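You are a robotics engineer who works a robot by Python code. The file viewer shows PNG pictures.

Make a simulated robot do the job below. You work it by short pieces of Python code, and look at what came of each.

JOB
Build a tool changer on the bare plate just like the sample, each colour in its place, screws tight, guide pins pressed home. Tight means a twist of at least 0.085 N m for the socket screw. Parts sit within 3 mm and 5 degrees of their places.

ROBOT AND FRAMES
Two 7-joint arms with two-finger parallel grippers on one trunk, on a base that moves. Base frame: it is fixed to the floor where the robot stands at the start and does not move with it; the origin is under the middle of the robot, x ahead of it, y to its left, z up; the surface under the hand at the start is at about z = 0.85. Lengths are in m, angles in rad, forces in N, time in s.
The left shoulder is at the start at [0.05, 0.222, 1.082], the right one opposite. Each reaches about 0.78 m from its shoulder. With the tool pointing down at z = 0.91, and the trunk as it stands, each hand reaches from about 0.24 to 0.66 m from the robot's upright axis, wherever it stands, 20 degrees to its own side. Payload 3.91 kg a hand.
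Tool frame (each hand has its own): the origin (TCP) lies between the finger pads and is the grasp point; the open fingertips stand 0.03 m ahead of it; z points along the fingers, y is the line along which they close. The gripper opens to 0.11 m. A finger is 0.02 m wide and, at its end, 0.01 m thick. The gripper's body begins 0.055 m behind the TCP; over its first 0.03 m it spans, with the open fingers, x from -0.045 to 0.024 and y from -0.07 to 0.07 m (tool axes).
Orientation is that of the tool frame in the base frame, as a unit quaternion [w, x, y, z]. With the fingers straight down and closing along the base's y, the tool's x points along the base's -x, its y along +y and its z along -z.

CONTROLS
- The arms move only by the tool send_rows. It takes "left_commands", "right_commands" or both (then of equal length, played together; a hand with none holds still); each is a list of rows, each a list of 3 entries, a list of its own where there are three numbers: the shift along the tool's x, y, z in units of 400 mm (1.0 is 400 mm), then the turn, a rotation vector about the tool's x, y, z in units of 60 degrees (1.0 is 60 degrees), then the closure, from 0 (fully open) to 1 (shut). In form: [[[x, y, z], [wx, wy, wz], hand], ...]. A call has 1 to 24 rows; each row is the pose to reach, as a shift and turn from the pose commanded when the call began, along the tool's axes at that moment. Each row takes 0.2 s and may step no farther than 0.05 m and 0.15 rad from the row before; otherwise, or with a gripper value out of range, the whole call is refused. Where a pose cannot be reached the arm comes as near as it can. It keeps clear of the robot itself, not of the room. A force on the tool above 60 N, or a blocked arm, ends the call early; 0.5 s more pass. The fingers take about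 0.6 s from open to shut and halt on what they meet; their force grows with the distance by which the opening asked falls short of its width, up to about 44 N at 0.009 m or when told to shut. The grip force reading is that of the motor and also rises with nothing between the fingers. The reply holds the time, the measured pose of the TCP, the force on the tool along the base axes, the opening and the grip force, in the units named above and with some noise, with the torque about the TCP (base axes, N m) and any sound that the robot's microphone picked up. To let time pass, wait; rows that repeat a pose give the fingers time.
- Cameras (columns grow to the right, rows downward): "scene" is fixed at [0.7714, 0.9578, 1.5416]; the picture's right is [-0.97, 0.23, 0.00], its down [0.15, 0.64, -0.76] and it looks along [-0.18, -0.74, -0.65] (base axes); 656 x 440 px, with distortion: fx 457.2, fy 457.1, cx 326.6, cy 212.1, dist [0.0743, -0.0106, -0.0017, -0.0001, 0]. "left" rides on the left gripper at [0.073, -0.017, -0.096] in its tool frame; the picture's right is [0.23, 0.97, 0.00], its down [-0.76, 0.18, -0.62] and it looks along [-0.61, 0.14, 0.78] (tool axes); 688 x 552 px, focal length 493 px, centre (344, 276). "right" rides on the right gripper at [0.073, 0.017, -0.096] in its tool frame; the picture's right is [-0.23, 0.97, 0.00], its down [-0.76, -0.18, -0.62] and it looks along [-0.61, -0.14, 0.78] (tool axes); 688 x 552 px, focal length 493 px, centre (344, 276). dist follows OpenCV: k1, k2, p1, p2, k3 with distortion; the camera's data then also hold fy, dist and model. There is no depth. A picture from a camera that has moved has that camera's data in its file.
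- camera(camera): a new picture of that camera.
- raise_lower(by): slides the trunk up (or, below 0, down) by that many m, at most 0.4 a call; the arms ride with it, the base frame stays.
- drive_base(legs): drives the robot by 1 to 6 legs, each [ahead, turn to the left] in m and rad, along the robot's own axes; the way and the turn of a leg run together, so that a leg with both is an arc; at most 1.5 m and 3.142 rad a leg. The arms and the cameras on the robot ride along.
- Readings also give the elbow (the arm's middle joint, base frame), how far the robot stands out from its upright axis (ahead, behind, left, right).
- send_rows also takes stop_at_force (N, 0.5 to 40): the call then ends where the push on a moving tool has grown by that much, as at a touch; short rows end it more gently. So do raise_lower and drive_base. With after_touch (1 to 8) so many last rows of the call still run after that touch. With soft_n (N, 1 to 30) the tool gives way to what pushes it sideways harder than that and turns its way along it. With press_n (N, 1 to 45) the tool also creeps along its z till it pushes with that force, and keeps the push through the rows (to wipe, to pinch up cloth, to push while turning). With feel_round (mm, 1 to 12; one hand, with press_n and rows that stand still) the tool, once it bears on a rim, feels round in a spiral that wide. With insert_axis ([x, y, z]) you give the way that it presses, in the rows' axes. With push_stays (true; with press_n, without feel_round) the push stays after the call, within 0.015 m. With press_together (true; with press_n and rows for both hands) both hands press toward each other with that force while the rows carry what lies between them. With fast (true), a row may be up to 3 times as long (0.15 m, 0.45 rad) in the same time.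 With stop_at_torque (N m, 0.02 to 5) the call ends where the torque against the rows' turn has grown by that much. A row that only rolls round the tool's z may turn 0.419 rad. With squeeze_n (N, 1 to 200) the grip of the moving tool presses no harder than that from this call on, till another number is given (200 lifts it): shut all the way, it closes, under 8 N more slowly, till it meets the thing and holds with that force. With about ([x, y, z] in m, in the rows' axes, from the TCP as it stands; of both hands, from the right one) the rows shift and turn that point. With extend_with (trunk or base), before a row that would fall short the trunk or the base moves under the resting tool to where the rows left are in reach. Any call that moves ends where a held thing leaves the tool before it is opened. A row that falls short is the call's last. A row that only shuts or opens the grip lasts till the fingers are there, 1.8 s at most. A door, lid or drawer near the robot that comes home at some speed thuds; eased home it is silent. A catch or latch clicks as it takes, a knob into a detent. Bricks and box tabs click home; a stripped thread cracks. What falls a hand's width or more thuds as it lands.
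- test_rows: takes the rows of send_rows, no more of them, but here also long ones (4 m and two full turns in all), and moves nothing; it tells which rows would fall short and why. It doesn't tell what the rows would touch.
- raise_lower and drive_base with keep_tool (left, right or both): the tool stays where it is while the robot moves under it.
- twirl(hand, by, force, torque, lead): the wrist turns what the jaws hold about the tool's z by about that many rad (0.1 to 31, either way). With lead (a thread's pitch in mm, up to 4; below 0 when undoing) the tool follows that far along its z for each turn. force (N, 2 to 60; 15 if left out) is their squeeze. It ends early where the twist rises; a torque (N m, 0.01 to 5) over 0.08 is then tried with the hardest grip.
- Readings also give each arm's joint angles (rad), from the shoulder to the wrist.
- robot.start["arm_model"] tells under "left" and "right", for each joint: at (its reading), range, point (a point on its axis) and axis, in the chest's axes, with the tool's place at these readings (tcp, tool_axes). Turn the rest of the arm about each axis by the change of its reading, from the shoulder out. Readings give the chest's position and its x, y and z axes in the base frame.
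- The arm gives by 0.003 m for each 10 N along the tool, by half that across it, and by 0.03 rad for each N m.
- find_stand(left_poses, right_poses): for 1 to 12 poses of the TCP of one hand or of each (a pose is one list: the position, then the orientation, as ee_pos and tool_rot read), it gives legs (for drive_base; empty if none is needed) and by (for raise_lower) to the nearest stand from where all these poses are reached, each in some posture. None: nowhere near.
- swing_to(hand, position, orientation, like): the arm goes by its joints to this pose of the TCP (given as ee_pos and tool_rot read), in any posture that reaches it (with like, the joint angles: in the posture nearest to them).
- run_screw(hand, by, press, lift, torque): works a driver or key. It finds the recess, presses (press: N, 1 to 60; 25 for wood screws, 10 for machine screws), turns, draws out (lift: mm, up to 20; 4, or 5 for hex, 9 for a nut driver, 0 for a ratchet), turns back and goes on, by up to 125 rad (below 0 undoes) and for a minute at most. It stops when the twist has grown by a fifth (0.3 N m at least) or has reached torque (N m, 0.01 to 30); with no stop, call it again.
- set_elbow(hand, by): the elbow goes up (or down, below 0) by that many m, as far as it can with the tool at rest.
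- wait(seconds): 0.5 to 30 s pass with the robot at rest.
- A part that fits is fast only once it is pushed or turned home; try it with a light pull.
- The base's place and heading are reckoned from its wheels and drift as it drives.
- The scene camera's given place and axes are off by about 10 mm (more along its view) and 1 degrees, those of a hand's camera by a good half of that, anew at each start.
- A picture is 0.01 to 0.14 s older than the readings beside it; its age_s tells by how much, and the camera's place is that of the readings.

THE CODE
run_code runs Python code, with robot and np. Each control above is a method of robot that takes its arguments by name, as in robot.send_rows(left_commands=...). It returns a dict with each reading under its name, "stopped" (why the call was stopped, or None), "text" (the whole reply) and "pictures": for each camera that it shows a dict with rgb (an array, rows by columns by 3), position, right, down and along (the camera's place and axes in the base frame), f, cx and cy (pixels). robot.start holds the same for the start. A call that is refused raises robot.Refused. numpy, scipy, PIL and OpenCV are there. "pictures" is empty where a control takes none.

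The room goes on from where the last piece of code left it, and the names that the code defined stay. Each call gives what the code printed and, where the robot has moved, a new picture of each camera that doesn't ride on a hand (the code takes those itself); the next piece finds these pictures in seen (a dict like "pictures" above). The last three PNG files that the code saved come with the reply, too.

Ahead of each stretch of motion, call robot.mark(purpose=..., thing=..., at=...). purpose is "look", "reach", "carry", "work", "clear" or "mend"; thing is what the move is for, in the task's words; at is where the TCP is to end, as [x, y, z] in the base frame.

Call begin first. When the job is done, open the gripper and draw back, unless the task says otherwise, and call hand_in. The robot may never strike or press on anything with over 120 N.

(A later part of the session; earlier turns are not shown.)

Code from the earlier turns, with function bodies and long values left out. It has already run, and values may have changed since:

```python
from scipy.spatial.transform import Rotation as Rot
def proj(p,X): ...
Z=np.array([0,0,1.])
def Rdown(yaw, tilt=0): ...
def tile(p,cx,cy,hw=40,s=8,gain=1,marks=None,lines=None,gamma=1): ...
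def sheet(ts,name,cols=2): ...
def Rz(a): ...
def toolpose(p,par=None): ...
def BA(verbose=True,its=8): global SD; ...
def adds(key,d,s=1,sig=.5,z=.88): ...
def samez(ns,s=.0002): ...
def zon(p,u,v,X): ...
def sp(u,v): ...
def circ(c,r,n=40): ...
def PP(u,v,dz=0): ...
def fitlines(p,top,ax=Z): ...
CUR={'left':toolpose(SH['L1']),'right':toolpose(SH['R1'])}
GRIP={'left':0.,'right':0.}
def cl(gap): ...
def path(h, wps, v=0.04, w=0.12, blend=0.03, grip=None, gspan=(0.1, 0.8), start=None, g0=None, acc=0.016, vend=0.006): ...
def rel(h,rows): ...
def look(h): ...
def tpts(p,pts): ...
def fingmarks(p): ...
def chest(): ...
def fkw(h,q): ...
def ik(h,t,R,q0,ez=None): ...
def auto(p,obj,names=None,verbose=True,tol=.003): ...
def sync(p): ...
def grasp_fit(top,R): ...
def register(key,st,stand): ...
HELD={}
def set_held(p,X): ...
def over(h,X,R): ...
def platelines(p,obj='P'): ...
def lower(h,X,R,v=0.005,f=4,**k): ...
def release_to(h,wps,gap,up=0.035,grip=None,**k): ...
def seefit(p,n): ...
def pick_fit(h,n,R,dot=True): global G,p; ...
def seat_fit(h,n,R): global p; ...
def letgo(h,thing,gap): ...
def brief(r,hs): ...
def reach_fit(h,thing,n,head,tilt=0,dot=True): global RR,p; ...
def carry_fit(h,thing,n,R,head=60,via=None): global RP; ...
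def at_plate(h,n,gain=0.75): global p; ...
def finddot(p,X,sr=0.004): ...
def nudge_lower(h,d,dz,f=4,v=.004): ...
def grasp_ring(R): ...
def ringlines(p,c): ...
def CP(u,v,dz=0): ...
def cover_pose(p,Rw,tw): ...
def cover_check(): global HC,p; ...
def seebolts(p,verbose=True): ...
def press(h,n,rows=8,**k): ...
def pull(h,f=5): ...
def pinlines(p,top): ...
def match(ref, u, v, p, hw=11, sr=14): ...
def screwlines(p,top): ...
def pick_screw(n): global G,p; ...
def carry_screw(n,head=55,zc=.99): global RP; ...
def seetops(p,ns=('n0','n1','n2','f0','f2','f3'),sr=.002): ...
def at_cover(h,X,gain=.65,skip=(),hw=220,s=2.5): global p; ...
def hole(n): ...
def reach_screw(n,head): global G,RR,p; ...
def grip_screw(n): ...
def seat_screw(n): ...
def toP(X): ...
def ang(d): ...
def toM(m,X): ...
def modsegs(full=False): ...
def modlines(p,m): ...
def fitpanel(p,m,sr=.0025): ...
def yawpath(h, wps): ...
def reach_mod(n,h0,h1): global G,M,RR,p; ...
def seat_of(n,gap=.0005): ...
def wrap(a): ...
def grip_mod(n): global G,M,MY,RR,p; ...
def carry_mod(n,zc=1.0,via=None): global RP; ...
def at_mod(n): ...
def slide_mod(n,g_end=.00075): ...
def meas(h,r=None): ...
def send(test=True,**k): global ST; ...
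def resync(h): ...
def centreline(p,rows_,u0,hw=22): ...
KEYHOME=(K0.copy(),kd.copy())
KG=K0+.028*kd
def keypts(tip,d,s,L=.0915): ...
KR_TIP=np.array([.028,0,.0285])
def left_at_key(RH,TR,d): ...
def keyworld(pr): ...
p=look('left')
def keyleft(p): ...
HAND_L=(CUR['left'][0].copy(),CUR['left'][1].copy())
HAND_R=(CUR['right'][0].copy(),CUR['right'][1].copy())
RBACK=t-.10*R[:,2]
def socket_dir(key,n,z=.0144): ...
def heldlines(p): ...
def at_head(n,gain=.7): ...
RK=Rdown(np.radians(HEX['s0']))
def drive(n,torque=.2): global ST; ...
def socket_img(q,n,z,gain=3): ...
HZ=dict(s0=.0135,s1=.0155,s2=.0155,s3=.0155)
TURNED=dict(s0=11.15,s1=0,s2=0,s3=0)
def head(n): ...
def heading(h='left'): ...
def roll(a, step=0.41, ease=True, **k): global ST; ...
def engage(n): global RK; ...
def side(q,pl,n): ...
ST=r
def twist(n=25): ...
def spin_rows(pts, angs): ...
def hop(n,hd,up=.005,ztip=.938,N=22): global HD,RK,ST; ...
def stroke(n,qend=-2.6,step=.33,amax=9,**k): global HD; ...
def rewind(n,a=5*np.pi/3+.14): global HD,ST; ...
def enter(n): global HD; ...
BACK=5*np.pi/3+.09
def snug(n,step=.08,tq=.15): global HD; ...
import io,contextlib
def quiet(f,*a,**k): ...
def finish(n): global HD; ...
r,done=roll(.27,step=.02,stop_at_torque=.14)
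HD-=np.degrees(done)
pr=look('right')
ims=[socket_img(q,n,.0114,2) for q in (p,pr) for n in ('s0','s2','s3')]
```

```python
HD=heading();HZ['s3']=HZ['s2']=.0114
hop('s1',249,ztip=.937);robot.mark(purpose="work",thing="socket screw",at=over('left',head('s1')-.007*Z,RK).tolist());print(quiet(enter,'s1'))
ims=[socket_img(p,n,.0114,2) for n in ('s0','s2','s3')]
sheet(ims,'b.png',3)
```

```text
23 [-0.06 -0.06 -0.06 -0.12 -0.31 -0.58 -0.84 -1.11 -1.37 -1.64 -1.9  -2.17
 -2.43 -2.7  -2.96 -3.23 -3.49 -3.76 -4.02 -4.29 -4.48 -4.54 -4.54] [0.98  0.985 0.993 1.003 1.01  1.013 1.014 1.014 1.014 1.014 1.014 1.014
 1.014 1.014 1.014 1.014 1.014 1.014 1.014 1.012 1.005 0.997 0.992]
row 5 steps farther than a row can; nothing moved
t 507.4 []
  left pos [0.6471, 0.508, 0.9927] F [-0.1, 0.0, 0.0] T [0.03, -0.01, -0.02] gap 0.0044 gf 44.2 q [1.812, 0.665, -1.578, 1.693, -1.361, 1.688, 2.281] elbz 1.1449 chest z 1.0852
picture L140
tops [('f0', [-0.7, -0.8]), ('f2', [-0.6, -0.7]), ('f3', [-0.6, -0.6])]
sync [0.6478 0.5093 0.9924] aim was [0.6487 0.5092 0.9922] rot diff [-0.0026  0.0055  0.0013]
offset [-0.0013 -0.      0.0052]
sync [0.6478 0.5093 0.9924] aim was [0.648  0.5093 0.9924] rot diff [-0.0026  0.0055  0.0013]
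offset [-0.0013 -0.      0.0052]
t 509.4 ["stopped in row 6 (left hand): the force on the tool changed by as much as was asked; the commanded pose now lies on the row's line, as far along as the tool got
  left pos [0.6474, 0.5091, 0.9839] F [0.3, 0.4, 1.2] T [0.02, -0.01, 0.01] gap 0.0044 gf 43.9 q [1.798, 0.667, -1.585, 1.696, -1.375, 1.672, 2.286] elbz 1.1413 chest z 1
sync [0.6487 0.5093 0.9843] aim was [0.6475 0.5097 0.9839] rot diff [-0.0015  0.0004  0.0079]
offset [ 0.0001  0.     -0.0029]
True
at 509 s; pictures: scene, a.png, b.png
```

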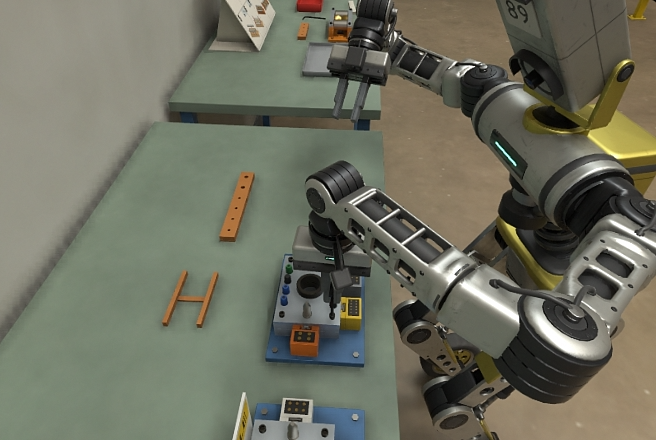

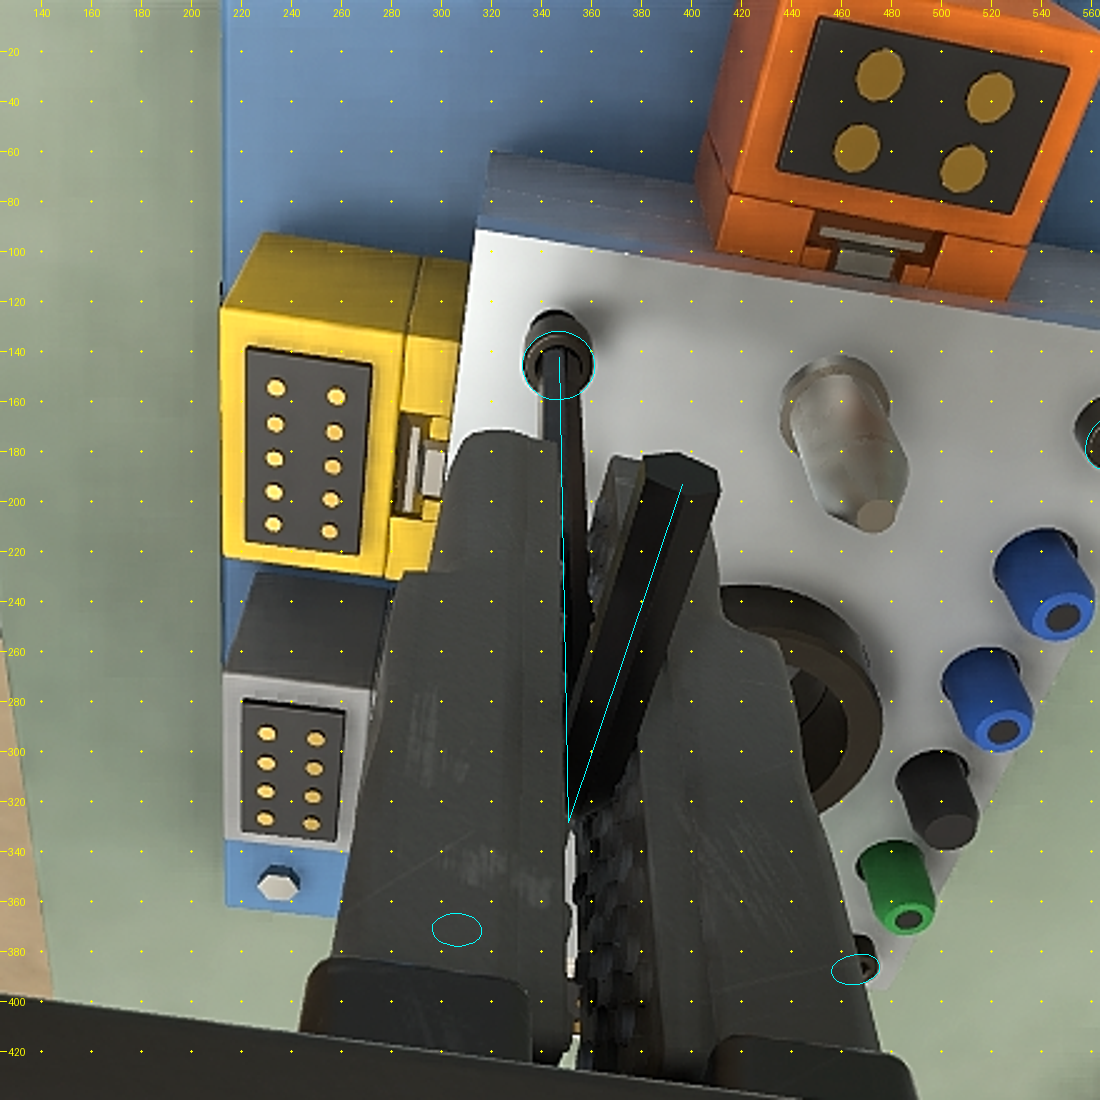

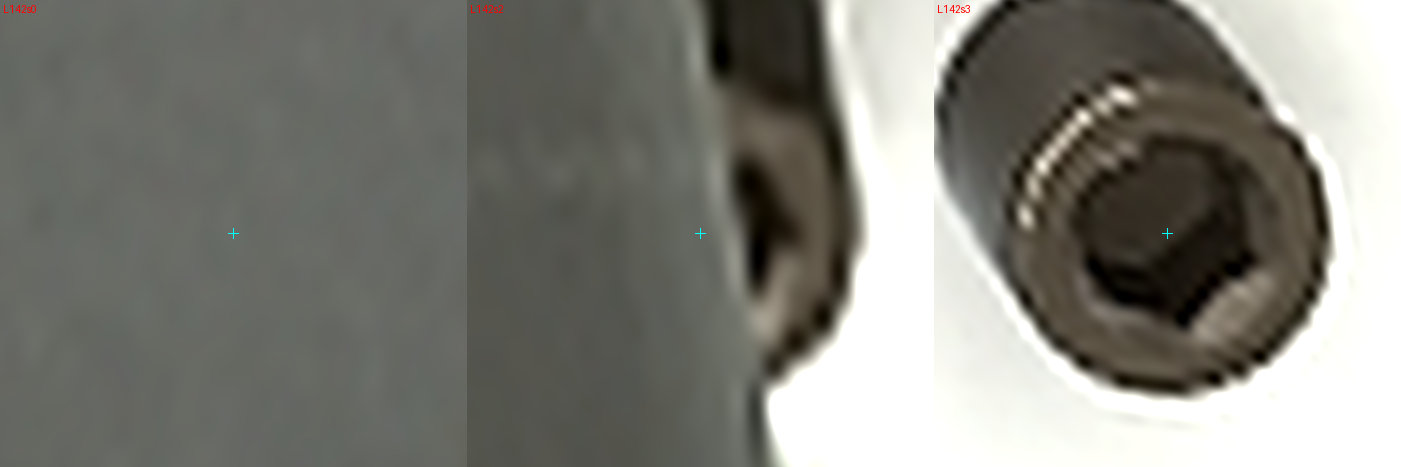

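```python
Q_=[]
for i in range(3):
    r=quiet(stroke,'s1',qend=-2.7);assert not r['stopped']
    quiet(rewind,'s1',BACK);assert quiet(enter,'s1');Q_.append(p)
finish('s1')
r,done=roll(.27,step=.02,stop_at_torque=.16);HD-=np.degrees(done)
HZ['s1']=.0114;at_head('s1',1)
ims=[socket_img(q,n,.0114,2) for q in (Q_[-1],p) for n in ('s0','s2','s3')]
sheet(ims,'b.png',3)
```

```text
t 513.2 []
  left pos [0.6481, 0.5086, 0.9827] F [0.0, 0.9, 4.6] T [0.04, 0.04, 0.0] gap 0.0044 gf 43.7 q [1.613, 0.649, -1.339, 1.702, -1.506, 1.824, -2.669] elbz 1.0991 chest z 1.
total 4.98
t 516.9 []
  left pos [0.6491, 0.5076, 0.9897] F [0.9, 0.9, -1.0] T [0.0, -0.03, -0.02] gap 0.0044 gf 44.3 q [1.847, 0.658, -1.632, 1.681, -1.337, 1.656, 2.615] elbz 1.1518 chest z 
sync [0.6496 0.5087 0.9901] aim was [0.6492 0.5082 0.9897] rot diff [0.0001 0.0056 0.0071]
offset [ 0.0007 -0.0004  0.0036]
t 518.8 ["stopped in row 5 (left hand): the force on the tool changed by as much as was asked; the commanded pose now lies on the row's line, as far along as the tool got
  left pos [0.6475, 0.5076, 0.9826] F [1.4, -0.5, 0.7] T [-0.06, -0.1, -0.01] gap 0.0044 gf 44.0 q [1.855, 0.668, -1.662, 1.707, -1.344, 1.623, 2.621] elbz 1.1534 chest z
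sync [0.6477 0.5091 0.9835] aim was [0.6476 0.5082 0.9826] rot diff [-0.0002 -0.0069  0.0042]
offset [-0.0002 -0.0001 -0.003 ]
t 522.9 []
  left pos [0.6477, 0.5082, 0.9824] F [1.9, 0.2, 3.8] T [-0.02, -0.2, 0.0] gap 0.0044 gf 44.2 q [1.623, 0.658, -1.354, 1.71, -1.499, 1.806, -2.672] elbz 1.1031 chest z 1.
total 10.3
t 526.8 []
  left pos [0.6462, 0.508, 0.9874] F [-0.4, -0.9, 0.2] T [0.02, 0.01, -0.01] gap 0.0044 gf 44.0 q [1.874, 0.665, -1.672, 1.703, -1.326, 1.627, 2.623] elbz 1.1579 chest z 
sync [0.6472 0.5093 0.9885] aim was [0.6463 0.5086 0.9874] rot diff [ 0.0018 -0.0013  0.0042]
offset [-0.0012  0.0002  0.0029]
t 527.9 []
  left pos [0.6484, 0.5079, 0.982] F [0.0, 0.0, 3.2] T [-0.04, 0.02, 0.02] gap 0.0044 gf 43.8 q [1.862, 0.667, -1.677, 1.703, -1.337, 1.614, 2.62] elbz 1.1531 chest z 1.0
sync [0.6483 0.5092 0.9827] aim was [0.6485 0.5092 0.9804] rot diff [-0.     -0.0028  0.0031]
offset [ 0.0001  0.0001 -0.0029]
t 531.9 []
  left pos [0.6483, 0.5089, 0.9818] F [-0.6, -0.6, 6.5] T [-0.07, 0.05, -0.03] gap 0.0044 gf 44.1 q [1.627, 0.66, -1.367, 1.705, -1.492, 1.798, -2.665] elbz 1.1062 chest 
total 15.62
t 535.7 []
  left pos [0.6483, 0.5086, 0.987] F [-0.2, -0.6, -0.2] T [0.0, 0.02, -0.03] gap 0.0044 gf 44.3 q [1.883, 0.663, -1.689, 1.691, -1.318, 1.618, 2.62] elbz 1.1583 chest z 1
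sync [0.6485 0.5103 0.9872] aim was [0.6484 0.5092 0.987 ] rot diff [ 0.0015 -0.0002  0.0046]
offset [0.0001 0.0012 0.0024]
t 537.5 ["stopped in row 5 (left hand): the force on the tool changed by as much as was asked; the commanded pose now lies on the row's line, as far along as the tool got
  left pos [0.6486, 0.5085, 0.9812] F [-0.7, 1.0, -0.2] T [0.04, -0.01, 0.04] gap 0.0044 gf 43.7 q [1.874, 0.661, -1.693, 1.698, -1.326, 1.609, 2.621] elbz 1.1536 chest z
sync [0.6486 0.5089 0.9818] aim was [0.6487 0.5091 0.9812] rot diff [0.0015 0.0012 0.0025]
offset [ 0.0001 -0.0002 -0.0029]
t 542.3 []
  left pos [0.6487, 0.5089, 0.9806] F [-0.3, 0.4, 4.6] T [0.08, 0.04, 0.03] gap 0.0044 gf 44.3 q [1.634, 0.653, -1.374, 1.693, -1.484, 1.801, -2.67] elbz 1.1055 chest z 1
total 20.94
t 546.1 []
  left pos [0.648, 0.5082, 0.9865] F [0.7, -0.2, -0.9] T [-0.03, -0.02, 0.0] gap 0.0044 gf 44.0 q [1.789, 0.667, -1.566, 1.695, -1.382, 1.686, 2.646] elbz 1.1405 chest z 
sync [0.6489 0.5093 0.9867] aim was [0.6481 0.5088 0.9865] rot diff [-0.0011 -0.0004  0.0088]
offset [0.0005 0.0001 0.0028]
t 547.2 []
  left pos [0.6485, 0.5085, 0.9807] F [0.9, 1.2, 3.4] T [0.04, 0.04, 0.01] gap 0.0044 gf 43.7 q [1.778, 0.668, -1.569, 1.702, -1.391, 1.676, 2.646] elbz 1.1353 chest z 1.
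sync [0.6486 0.5093 0.9809] aim was [0.6484 0.5092 0.9787] rot diff [-0.0024 -0.0001  0.0059]
offset [ 0.0002 -0.0001 -0.003 ]
t 551.1 []
  left pos [0.647, 0.5077, 0.9807] F [-0.1, 0.1, 3.8] T [0.04, 0.04, 0.02] gap 0.0044 gf 44.2 q [1.648, 0.656, -1.398, 1.702, -1.482, 1.782, -0.7] elbz 1.1111 chest z 1.0
total 24.3
t 555.7 ['stopped in row 21 (left hand): the torque grew by the amount asked; the commanded pose is now the measured one']
  left pos [0.6469, 0.5081, 0.9789] F [-0.4, 1.0, -0.6] T [0.0, 0.03, 0.0] gap 0.0044 gf 44.0 q [1.607, 0.653, -1.344, 1.705, -1.51, 1.815, -2.239] elbz 1.0981 chest z 1.
total 25.84
snug True
t 557.1 ['stopped in row 5 (left hand): the torque grew by the amount asked; the commanded pose is now the measured one']
  left pos [0.647, 0.5083, 0.9789] F [0.3, 0.0, -0.2] T [0.01, 0.02, 0.05] gap 0.0044 gf 43.8 q [1.656, 0.661, -1.407, 1.705, -1.475, 1.775, -2.307] elbz 1.1099 chest z 1.0855
rolled 0.066 heading -15.4
picture L151
tops [('n0', [-0.6, 1.0]), ('n1', [-0.6, 0.9]), ('n2', [-0.7, 0.8]), ('f0', [-1.0, 1.2]), ('f2', [-1.1, 1.0]), ('f3', [-1.2, 0.9])]
sync [0.648  0.5089 0.9801] aim was [0.6471 0.509  0.9789] rot diff [-0.0003 -0.0013  0.006 ]
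offset [ 0.0001  0.0001 -0.003 ]
at 557 s; pictures: scene, a.png, b.png
```

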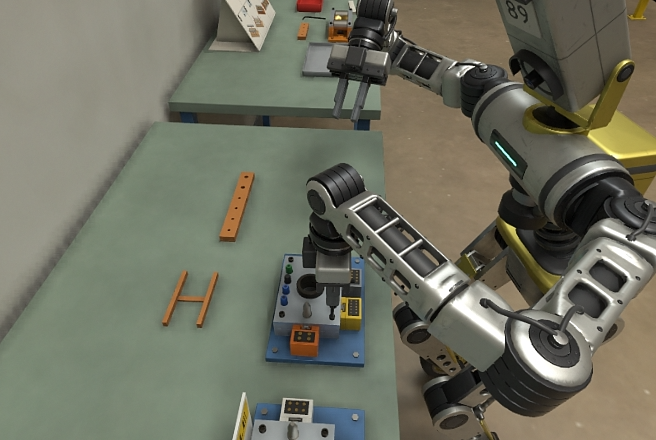

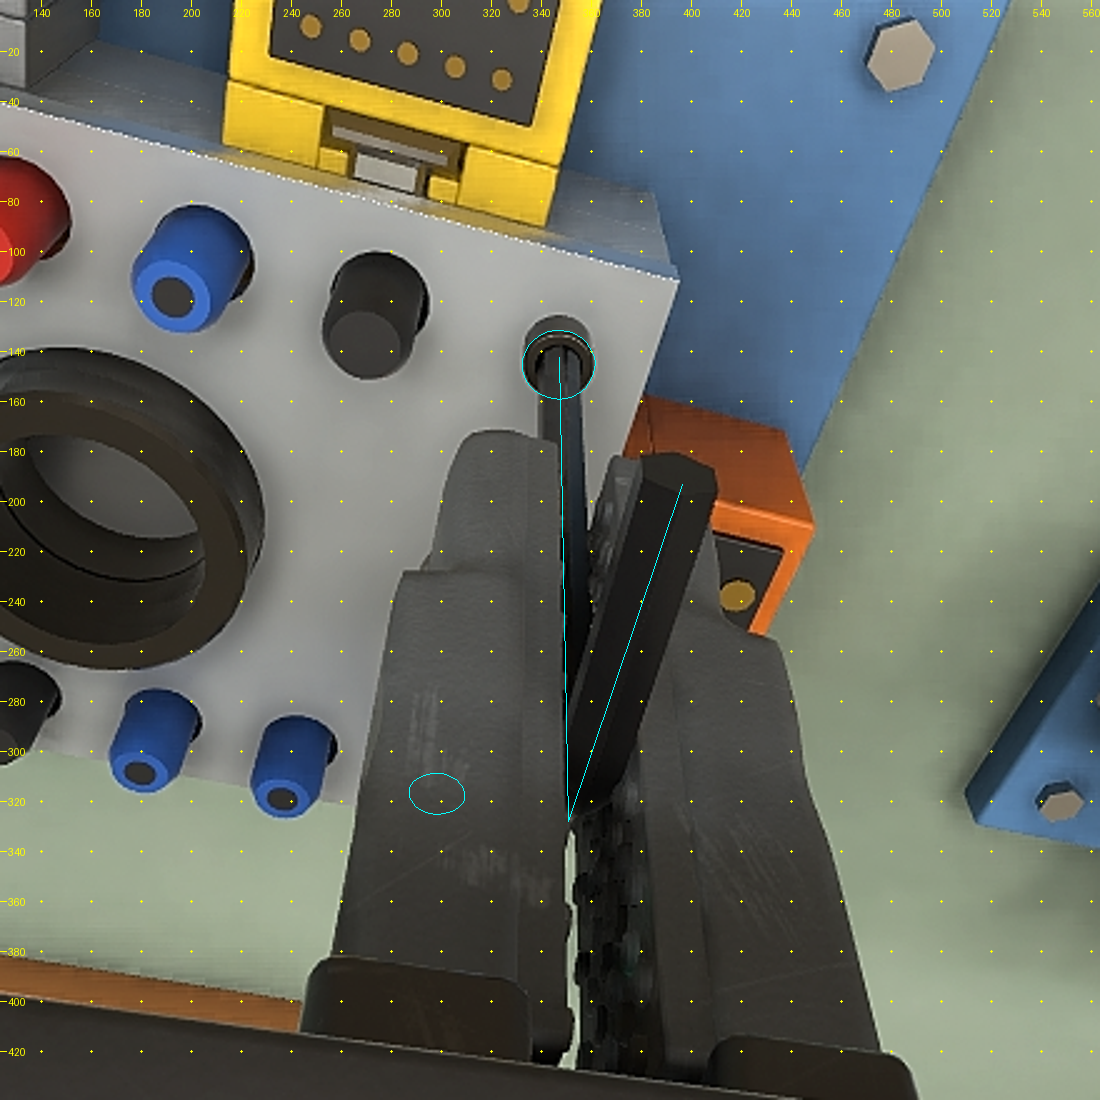

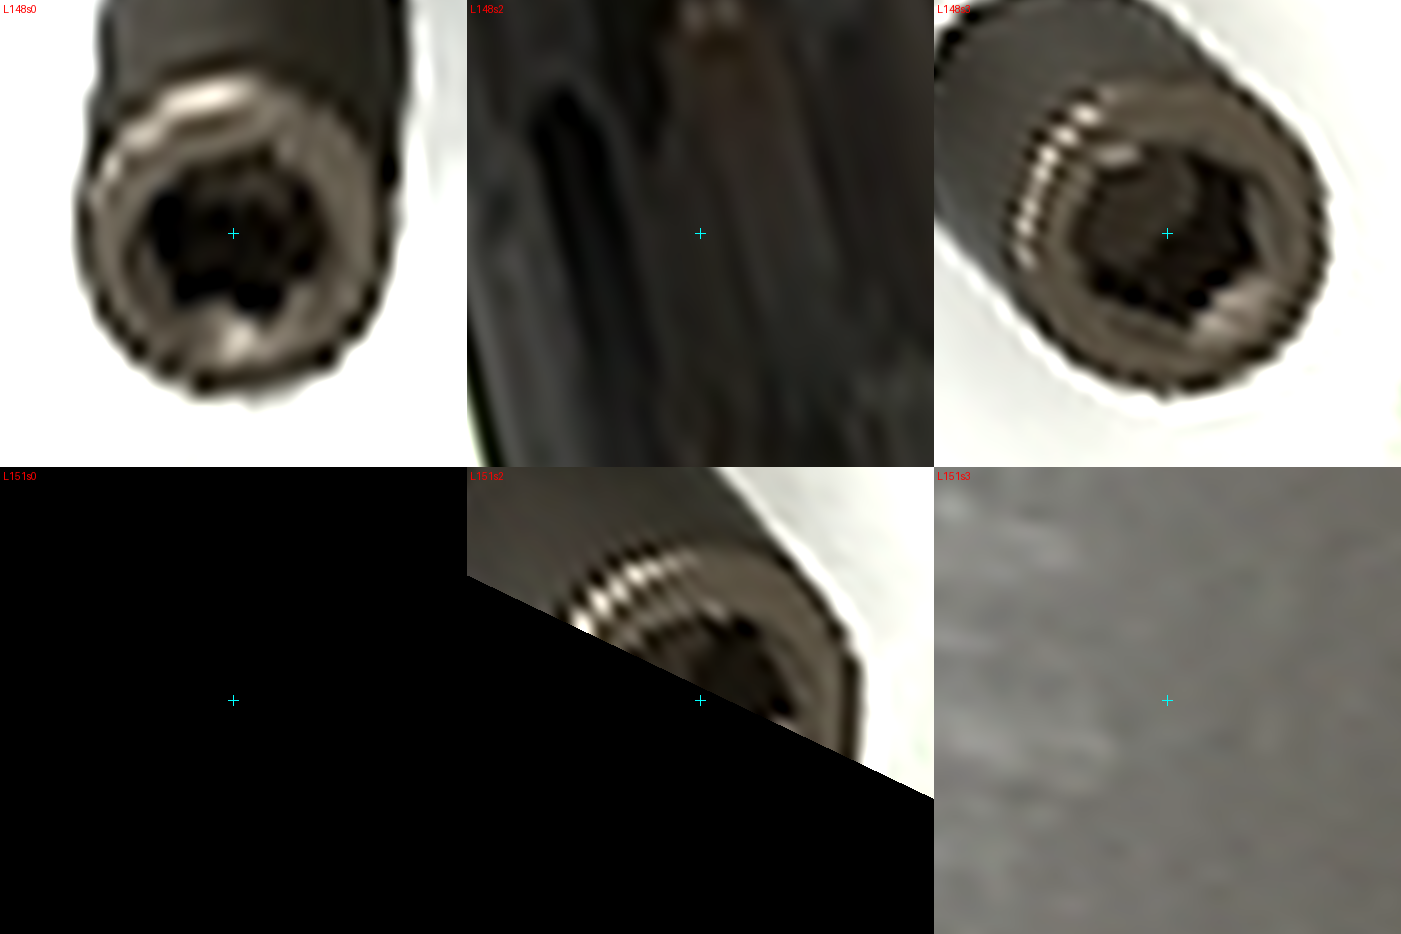

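```python
print(HAND_L,HAND_R,RBACK,KEYHOME,KG,KR_TIP,CUR,GRIP,HELD,sep='\n')
print(Rot.from_matrix(CUR['left'][0].T@HAND_L[0]).as_rotvec())
```

```text
(array([[-0.8192,  0.4056, -0.4056],
       [ 0.5736,  0.5792, -0.5792],
       [-0.    , -0.7071, -0.7071]]), array([0.6131, 0.2853, 1.0551]))
(array([[-0.4056, -0.8192,  0.4056],
       [-0.5792,  0.5736,  0.5792],
       [-0.7071, -0.    , -0.7071]]), array([0.58, 0.24, 1.04]))
[0.5394 0.1821 1.1107]
(array([ 0.3987, -0.0071,  0.8538]), array([ 0.9458, -0.3246,  0.    ]))
[ 0.4252 -0.0162  0.8818]
[0.028  0.     0.0285]
{'left': (array([[-0.9642,  0.2653,  0.    ],
       [ 0.2653,  0.9642,  0.    ],
       [ 0.    ,  0.    , -1.    ]]), array([0.648 , 0.5089, 0.9801])), 'right': (array([[-0.4056, -0.8192,  0.4056],
       [-0.5792,  0.5736,  0.5792],
       [-0.7071, -0.    , -0.7071]]), array([0.5394, 0.1821, 1.1107]))}
{'left': 1.0, 'right': 0.7636363636363637}
{'left': array([-0.0005,  0.    ,  0.0766]), 'right': array([0.0009, 0.    , 0.0157])}
[0.7776 0.1344 0.3245]
at 557 s; pictures: none, as the robot has not moved
```

```python
R0,t0=CUR['left'];R1_=R0@Rz(-.04)
L=[(t0,R1_,1.)]+path('left',[(t0+.012*Z,R1_),(t0+.055*Z,R1_),(HAND_L[1],HAND_L[0])],v=.03,blend=.035,start=(R1_,t0),acc=.01,vend=.003)
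RH=HAND_R[0];RPRE=HAND_R[1]-.04*RH[:,2]
Rr=path('right',[(RPRE,RH)],v=.015);Rr=[(CUR['right'][1],RH,GRIP['right'])]*(len(L)-len(Rr))+Rr
for a,b in zip(L,Rr):
    tip=a[0]+a[1]@HELD['left'];ft=b[0]+.03*RH[:,2]
    print(tip.round(3),round(min(np.linalg.norm(a[0]+a[1][:,2]*s-ft) for s in np.linspace(-.05,.077,20)),3))
robot.mark(purpose="carry",thing="hex key",at=HAND_L[1].tolist())
send(left=L,right=Rr)
pl=look('left');pr=look('right');BA(False)
K=keyleft(pl);print(K);R,t=toolpose(pr);print('key in right tool',(K-t)@R)
sheet([tile(pr,344,276,270,1.6,lines=[proj(pr,K),proj(pr,keyworld(pr))],gain=1.3),tile(pl,344,276,270,1.6,lines=[proj(pl,K),proj(pl,keyworld(pr))],gain=1.3)],'a.png',2)
```

```text
[0.648 0.509 0.904] 0.33
[0.648 0.509 0.911] 0.328
[0.648 0.509 0.929] 0.326
[0.647 0.501 0.953] 0.316
[0.642 0.477 0.961] 0.302
[0.634 0.442 0.965] 0.275
[0.625 0.407 0.969] 0.245
[0.617 0.371 0.974] 0.214
[0.608 0.336 0.98 ] 0.172
[0.599 0.302 0.987] 0.128
[0.591 0.271 0.994] 0.087
[0.585 0.25  0.999] 0.057
[0.582 0.241 1.001] 0.039
t 560.6 []
  left pos [0.6138, 0.2852, 1.0542] F [-0.4, -0.1, -0.8] T [0.02, -0.03, 0.0] gap 0.0044 gf 44.3 q [1.58, 0.218, -1.216, 1.285, -0.995, 1.497, -2.562] elbz 1.0933 chest z 1.0853
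  right pos [0.5626, 0.2148, 1.0695] F [0.0, 0.6, -0.4] T [0.04, 0.0, 0.0] gap 0.0263 gf 0.0 q [1.248, 1.075, -0.7, 2.278, -1.445, 1.333, -2.957] elbz 1.0502 chest z 1.0853
picture L152
picture R153
[[0.5836 0.2411 0.9999]
 [0.62   0.2942 1.0649]
 [0.5937 0.3125 1.0647]]
key in right tool [[ 0.0262 -0.003   0.0721]
 [-0.0653 -0.0029  0.0721]
 [-0.0652  0.0291  0.0722]]
at 561 s; pictures: scene, a.png
```

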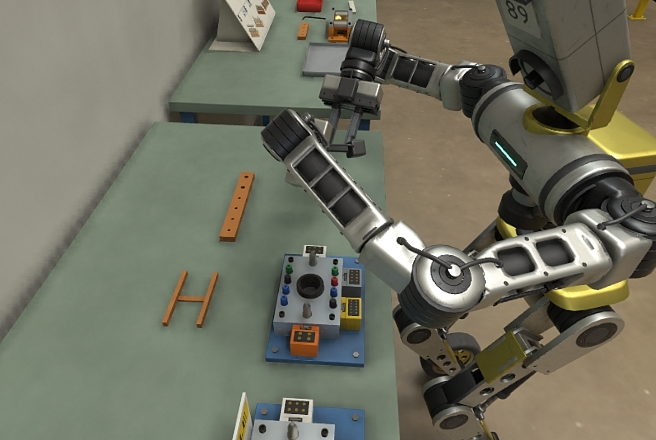

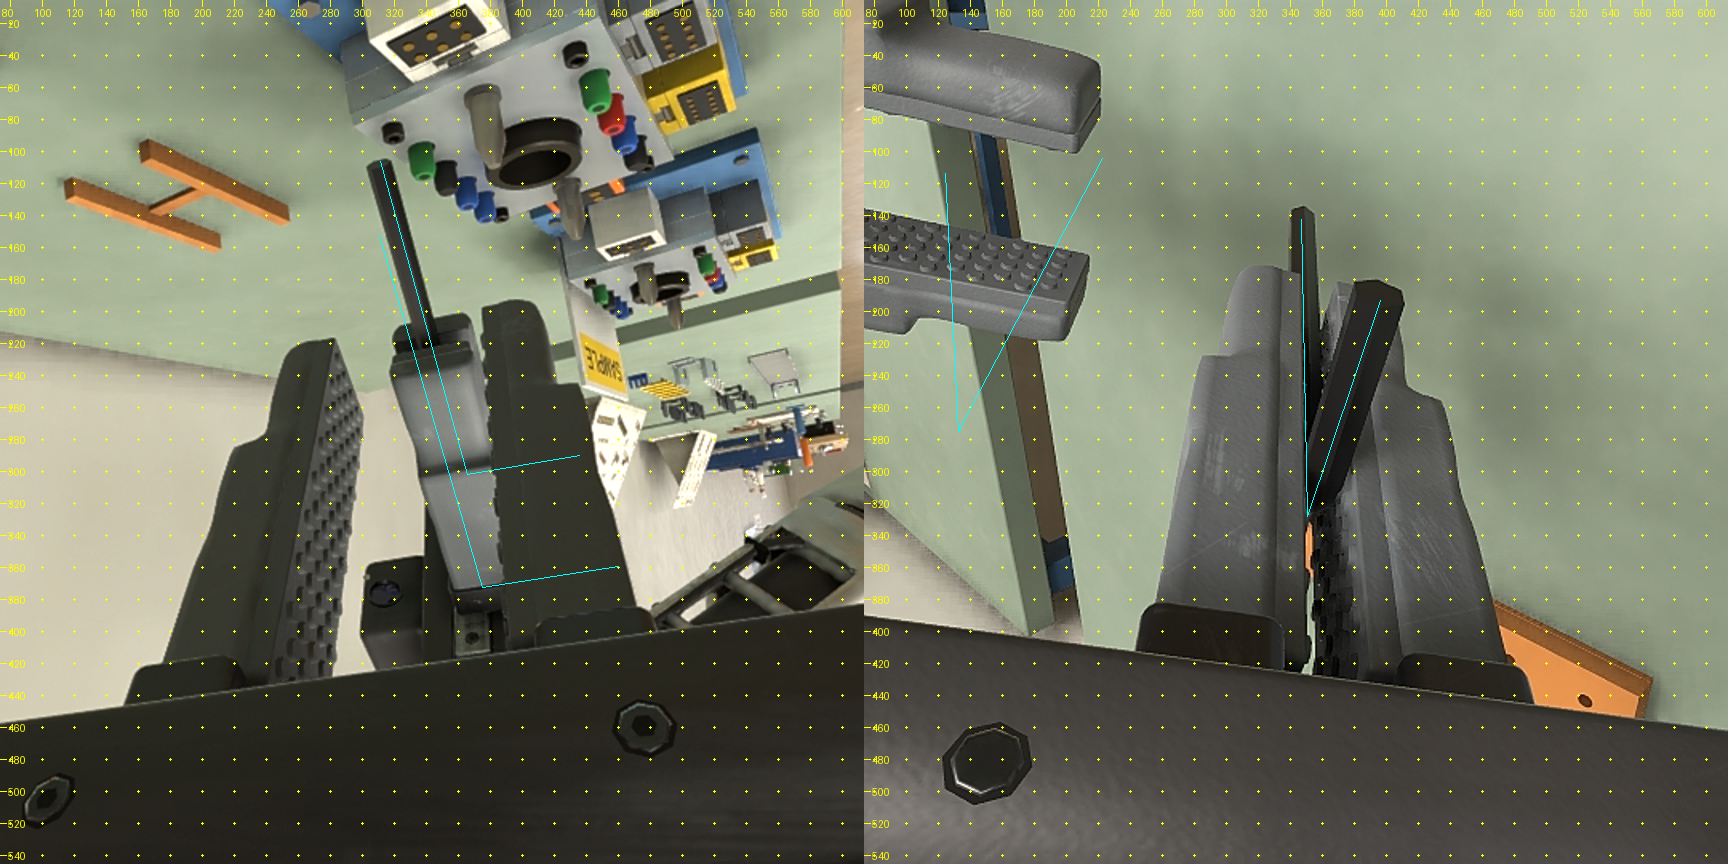

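```python
d=np.array([.0262-.028,-.0033,.0721-.0278]);G=CUR['right'][1]+RH@(d*[1,.8,1]-[0,0,.0005])
print('right measured - commanded',(toolpose(pr)[1]-CUR['right'][1])@RH,(meas('right')[1]-CUR['right'][1])@RH)
robot.mark(purpose="reach",thing="hex key",at=G.tolist())
send(right=path('right',[(G,RH)],v=.012,vend=.003,acc=.006))
pl=look('left');pr=look('right');BA(False)
K=keyleft(pl);R,t=toolpose(pr);print('key in right tool',(K-t)@R)
sheet([tile(pr,344,200,130,3.2,lines=[proj(pr,K),proj(pr,keyworld(pr))],gain=1.5),tile(pl,344,170,130,3.2,lines=[proj(pl,K),proj(pl,keyworld(pr))],gain=1.5)],'a.png',2)
```

```text
right measured - commanded [ 0.0004  0.0008 -0.0018] [ 0.0004  0.0002 -0.0021]
t 561.9 []
  right pos [0.5821, 0.242, 1.0382] F [-0.4, -0.7, 0.3] T [0.01, 0.01, -0.03] gap 0.0263 gf 0.1 q [1.206, 0.977, -0.791, 2.257, -1.6, 1.292, -2.929] elbz 1.0361 chest z 1.0853
picture L154
picture R155
key in right tool [[ 0.0272 -0.0016  0.0265]
 [-0.0643 -0.0013  0.0265]
 [-0.0642  0.0307  0.0265]]
at 562 s; pictures: scene, a.png
```

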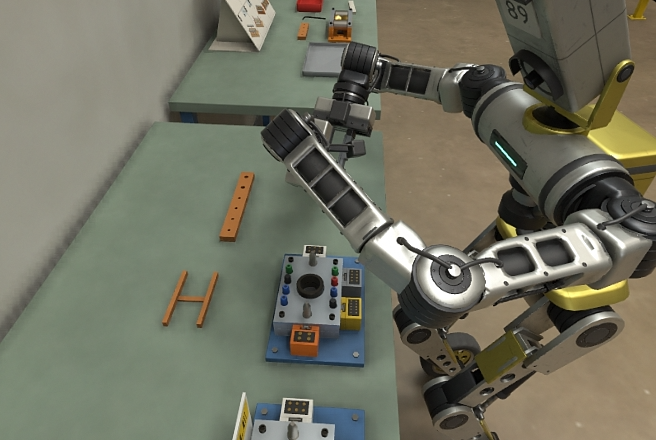

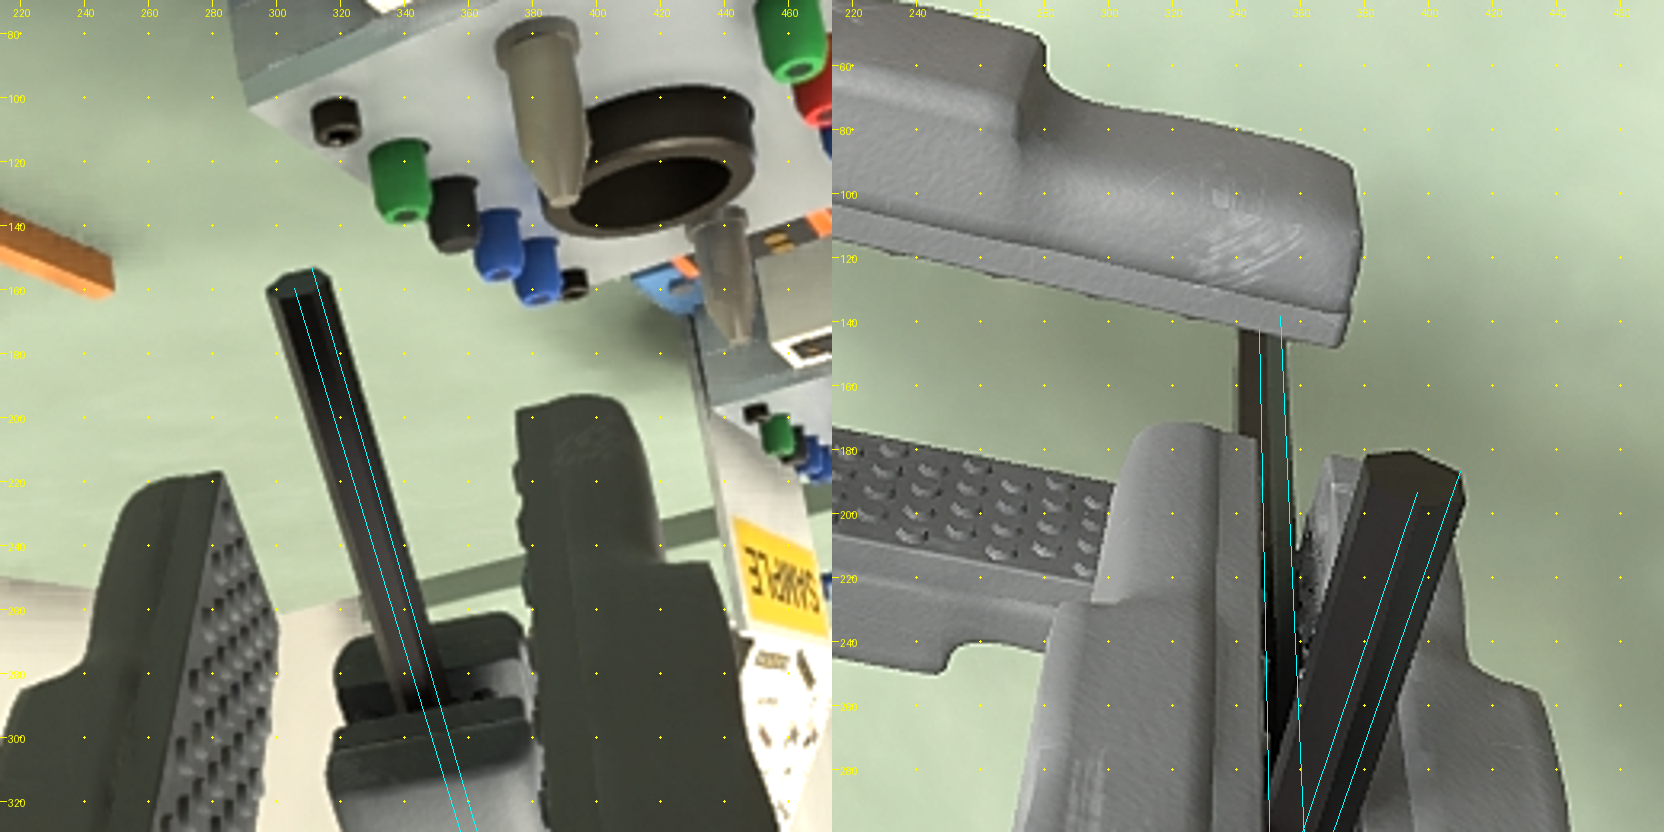

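```python
G=CUR['right'][1]+RH@[0,-.001,-.0005]
send(right=[(G,RH,cl(.016)),(G,RH,cl(.009)),(G,RH,1.)]);brief(ST,['left'])
pl=look('left');pr=look('right');BA(False)
K=keyleft(pl);R,t=toolpose(pr);print('key in right tool',(K-t)@R)
sheet([tile(pr,344,200,130,3.2,lines=[proj(pr,K),proj(pr,keyworld(pr))],gain=1.5),tile(pl,344,170,130,3.2,lines=[proj(pl,K),proj(pl,keyworld(pr))],gain=1.5)],'a.png',2)
```

```text
t 562.6 []
  right pos [0.5827, 0.2401, 1.0395] F [0.5, 0.7, 0.3] T [-0.04, 0.0, -0.02] gap 0.0043 gf 43.1 q [1.204, 0.981, -0.789, 2.253, -1.597, 1.29, -2.936] elbz 1.0326 chest z 1.0853
t 562.6 []
  left pos [0.6139, 0.2853, 1.0542] F [-0.1, -0.1, 0.1] T [0.04, 0.0, 0.02] gap 0.0044 gf 44.3 q [1.58, 0.218, -1.216, 1.285, -0.993, 1.497, -2.562] elbz 1.0933 chest z 1.0853
picture L156
picture R157
key in right tool [[ 0.0277 -0.0006  0.028 ]
 [-0.0638 -0.0004  0.0281]
 [-0.0637  0.0316  0.0281]]
at 563 s; pictures: scene, a.png
```

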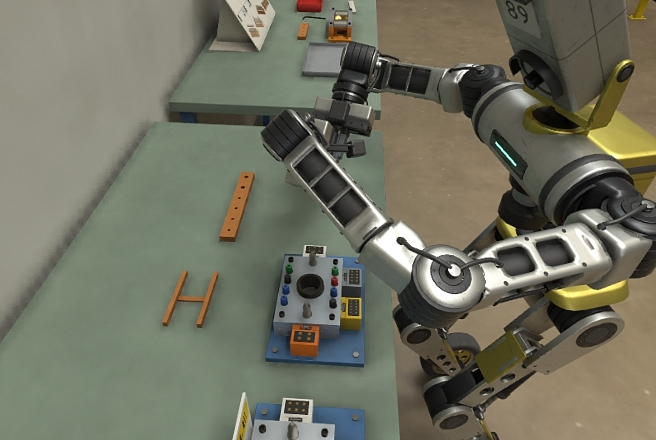

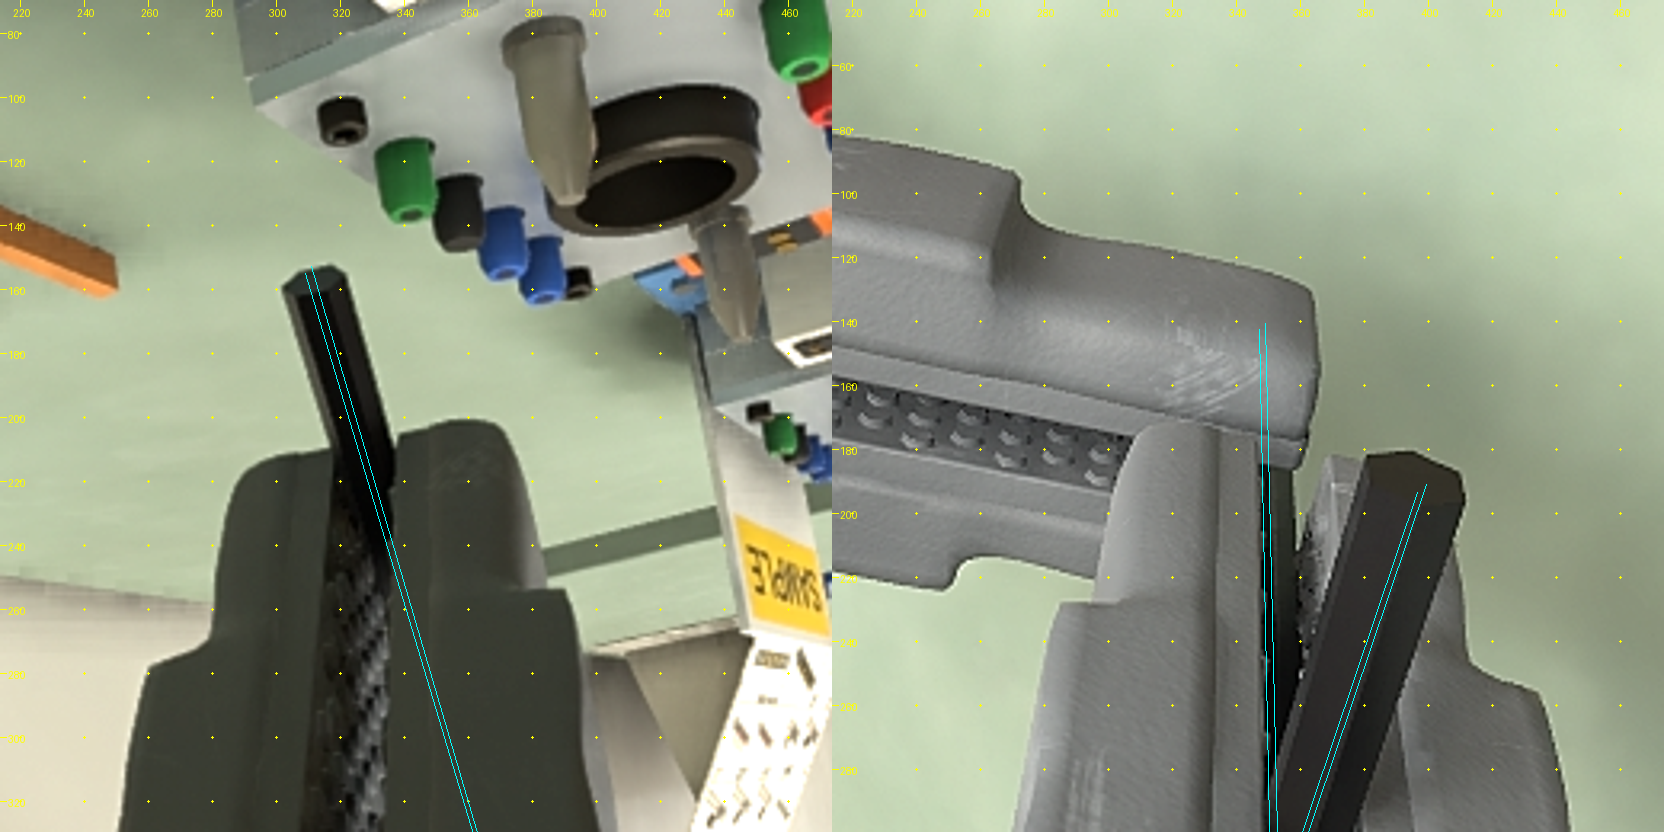

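```python
letgo('left','hex key',.028);brief(ST,['right'])
pl=look('left');pr=look('right');BA(False)
sheet([tile(pr,344,200,130,3.2,lines=[proj(pr,keyworld(pr))],gain=1.5),tile(pl,344,230,130,3.2,lines=[proj(pl,keyworld(pr))],gain=1.5)],'a.png',2)
```

```text
t 563.2 []
  left pos [0.6139, 0.2853, 1.0542] F [-0.7, 0.1, 0.6] T [0.03, 0.0, 0.02] gap 0.0284 gf 0.0 q [1.58, 0.216, -1.216, 1.285, -0.993, 1.497, -2.562] elbz 1.0933 chest z 1.0853
t 563.2 []
  right pos [0.5827, 0.2401, 1.0393] F [0.2, -1.3, -0.4] T [0.01, 0.0, -0.01] gap 0.0043 gf 44.0 q [1.204, 0.981, -0.789, 2.253, -1.597, 1.29, -2.934] elbz 1.0326 chest z 1.0853
picture L158
picture R159
at 563 s; pictures: scene, a.png
```

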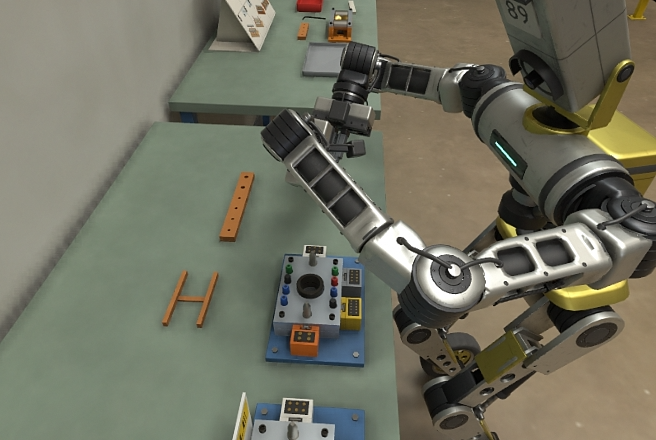

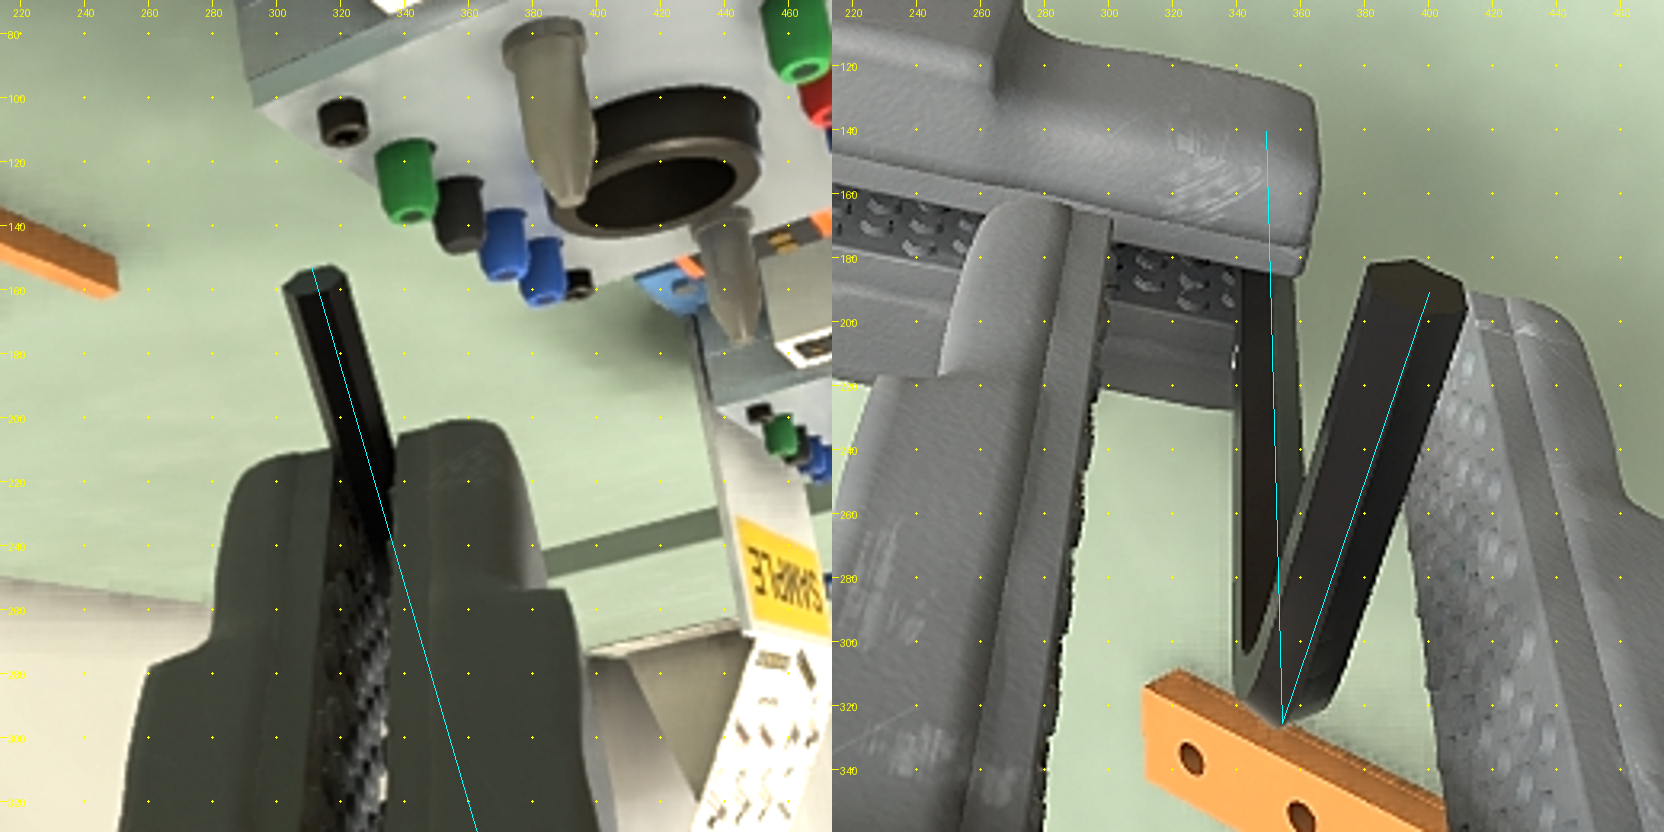

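```python
RL,tL=CUR['left'];LEND=np.array([.58,.46,1.10]);RLE=Rdown(np.radians(-17))
L=path('left',[(tL-.075*RL[:,2],RL),(LEND,RLE)],v=.025,blend=.02,grip=0.,gspan=(.45,.95),acc=.01)
RKH=Rdown(ang(KEYHOME[1]));A=KG+.012*Z
Rr=path('right',[(KG+.07*Z,RKH),(A,RKH)],v=.035,blend=.04,acc=.01)
Rr=[(CUR['right'][1],RH,1.)]*4+Rr;print(len(L),len(Rr))
print([round(float((x[0]-tL)@RL[:,2]),3) for x in L])
robot.mark(purpose="carry",thing="hex key",at=KG.tolist())
send(left=L,right=Rr)
pl=look('left');pr=look('right');BA(False)
sheet([tile(pr,344,276,275,1.6,lines=[proj(pr,keyworld(pr)),proj(pr,keypts(KEYHOME[0],KEYHOME[1],np.cross(Z,KEYHOME[1])))],gain=1.1),tile(pl,344,276,275,1.6,gain=1.1)],'a.png',2)
```

```text
12 21
[-0.01, -0.03, -0.054, -0.074, -0.082, -0.088, -0.094, -0.1, -0.106, -0.112, -0.117, -0.12]
t 567.8 []
  left pos [0.5794, 0.4594, 1.1002] F [-0.3, 0.6, 0.3] T [-0.02, -0.01, -0.01] gap 0.1097 gf 0.0 q [2.061, 0.546, -1.497, 1.726, -1.094, 1.815, -2.142] elbz 1.2102 chest z 1.0853
  right pos [0.4257, -0.0177, 0.892] F [-0.6, 0.3, 0.3] T [0.0, -0.01, 0.01] gap 0.0043 gf 44.1 q [0.963, 1.874, -1.07, 2.386, -1.515, 1.382, -2.302] elbz 1.134 chest z 1.0853
picture L160
picture R161
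at 568 s; pictures: scene, a.png
```

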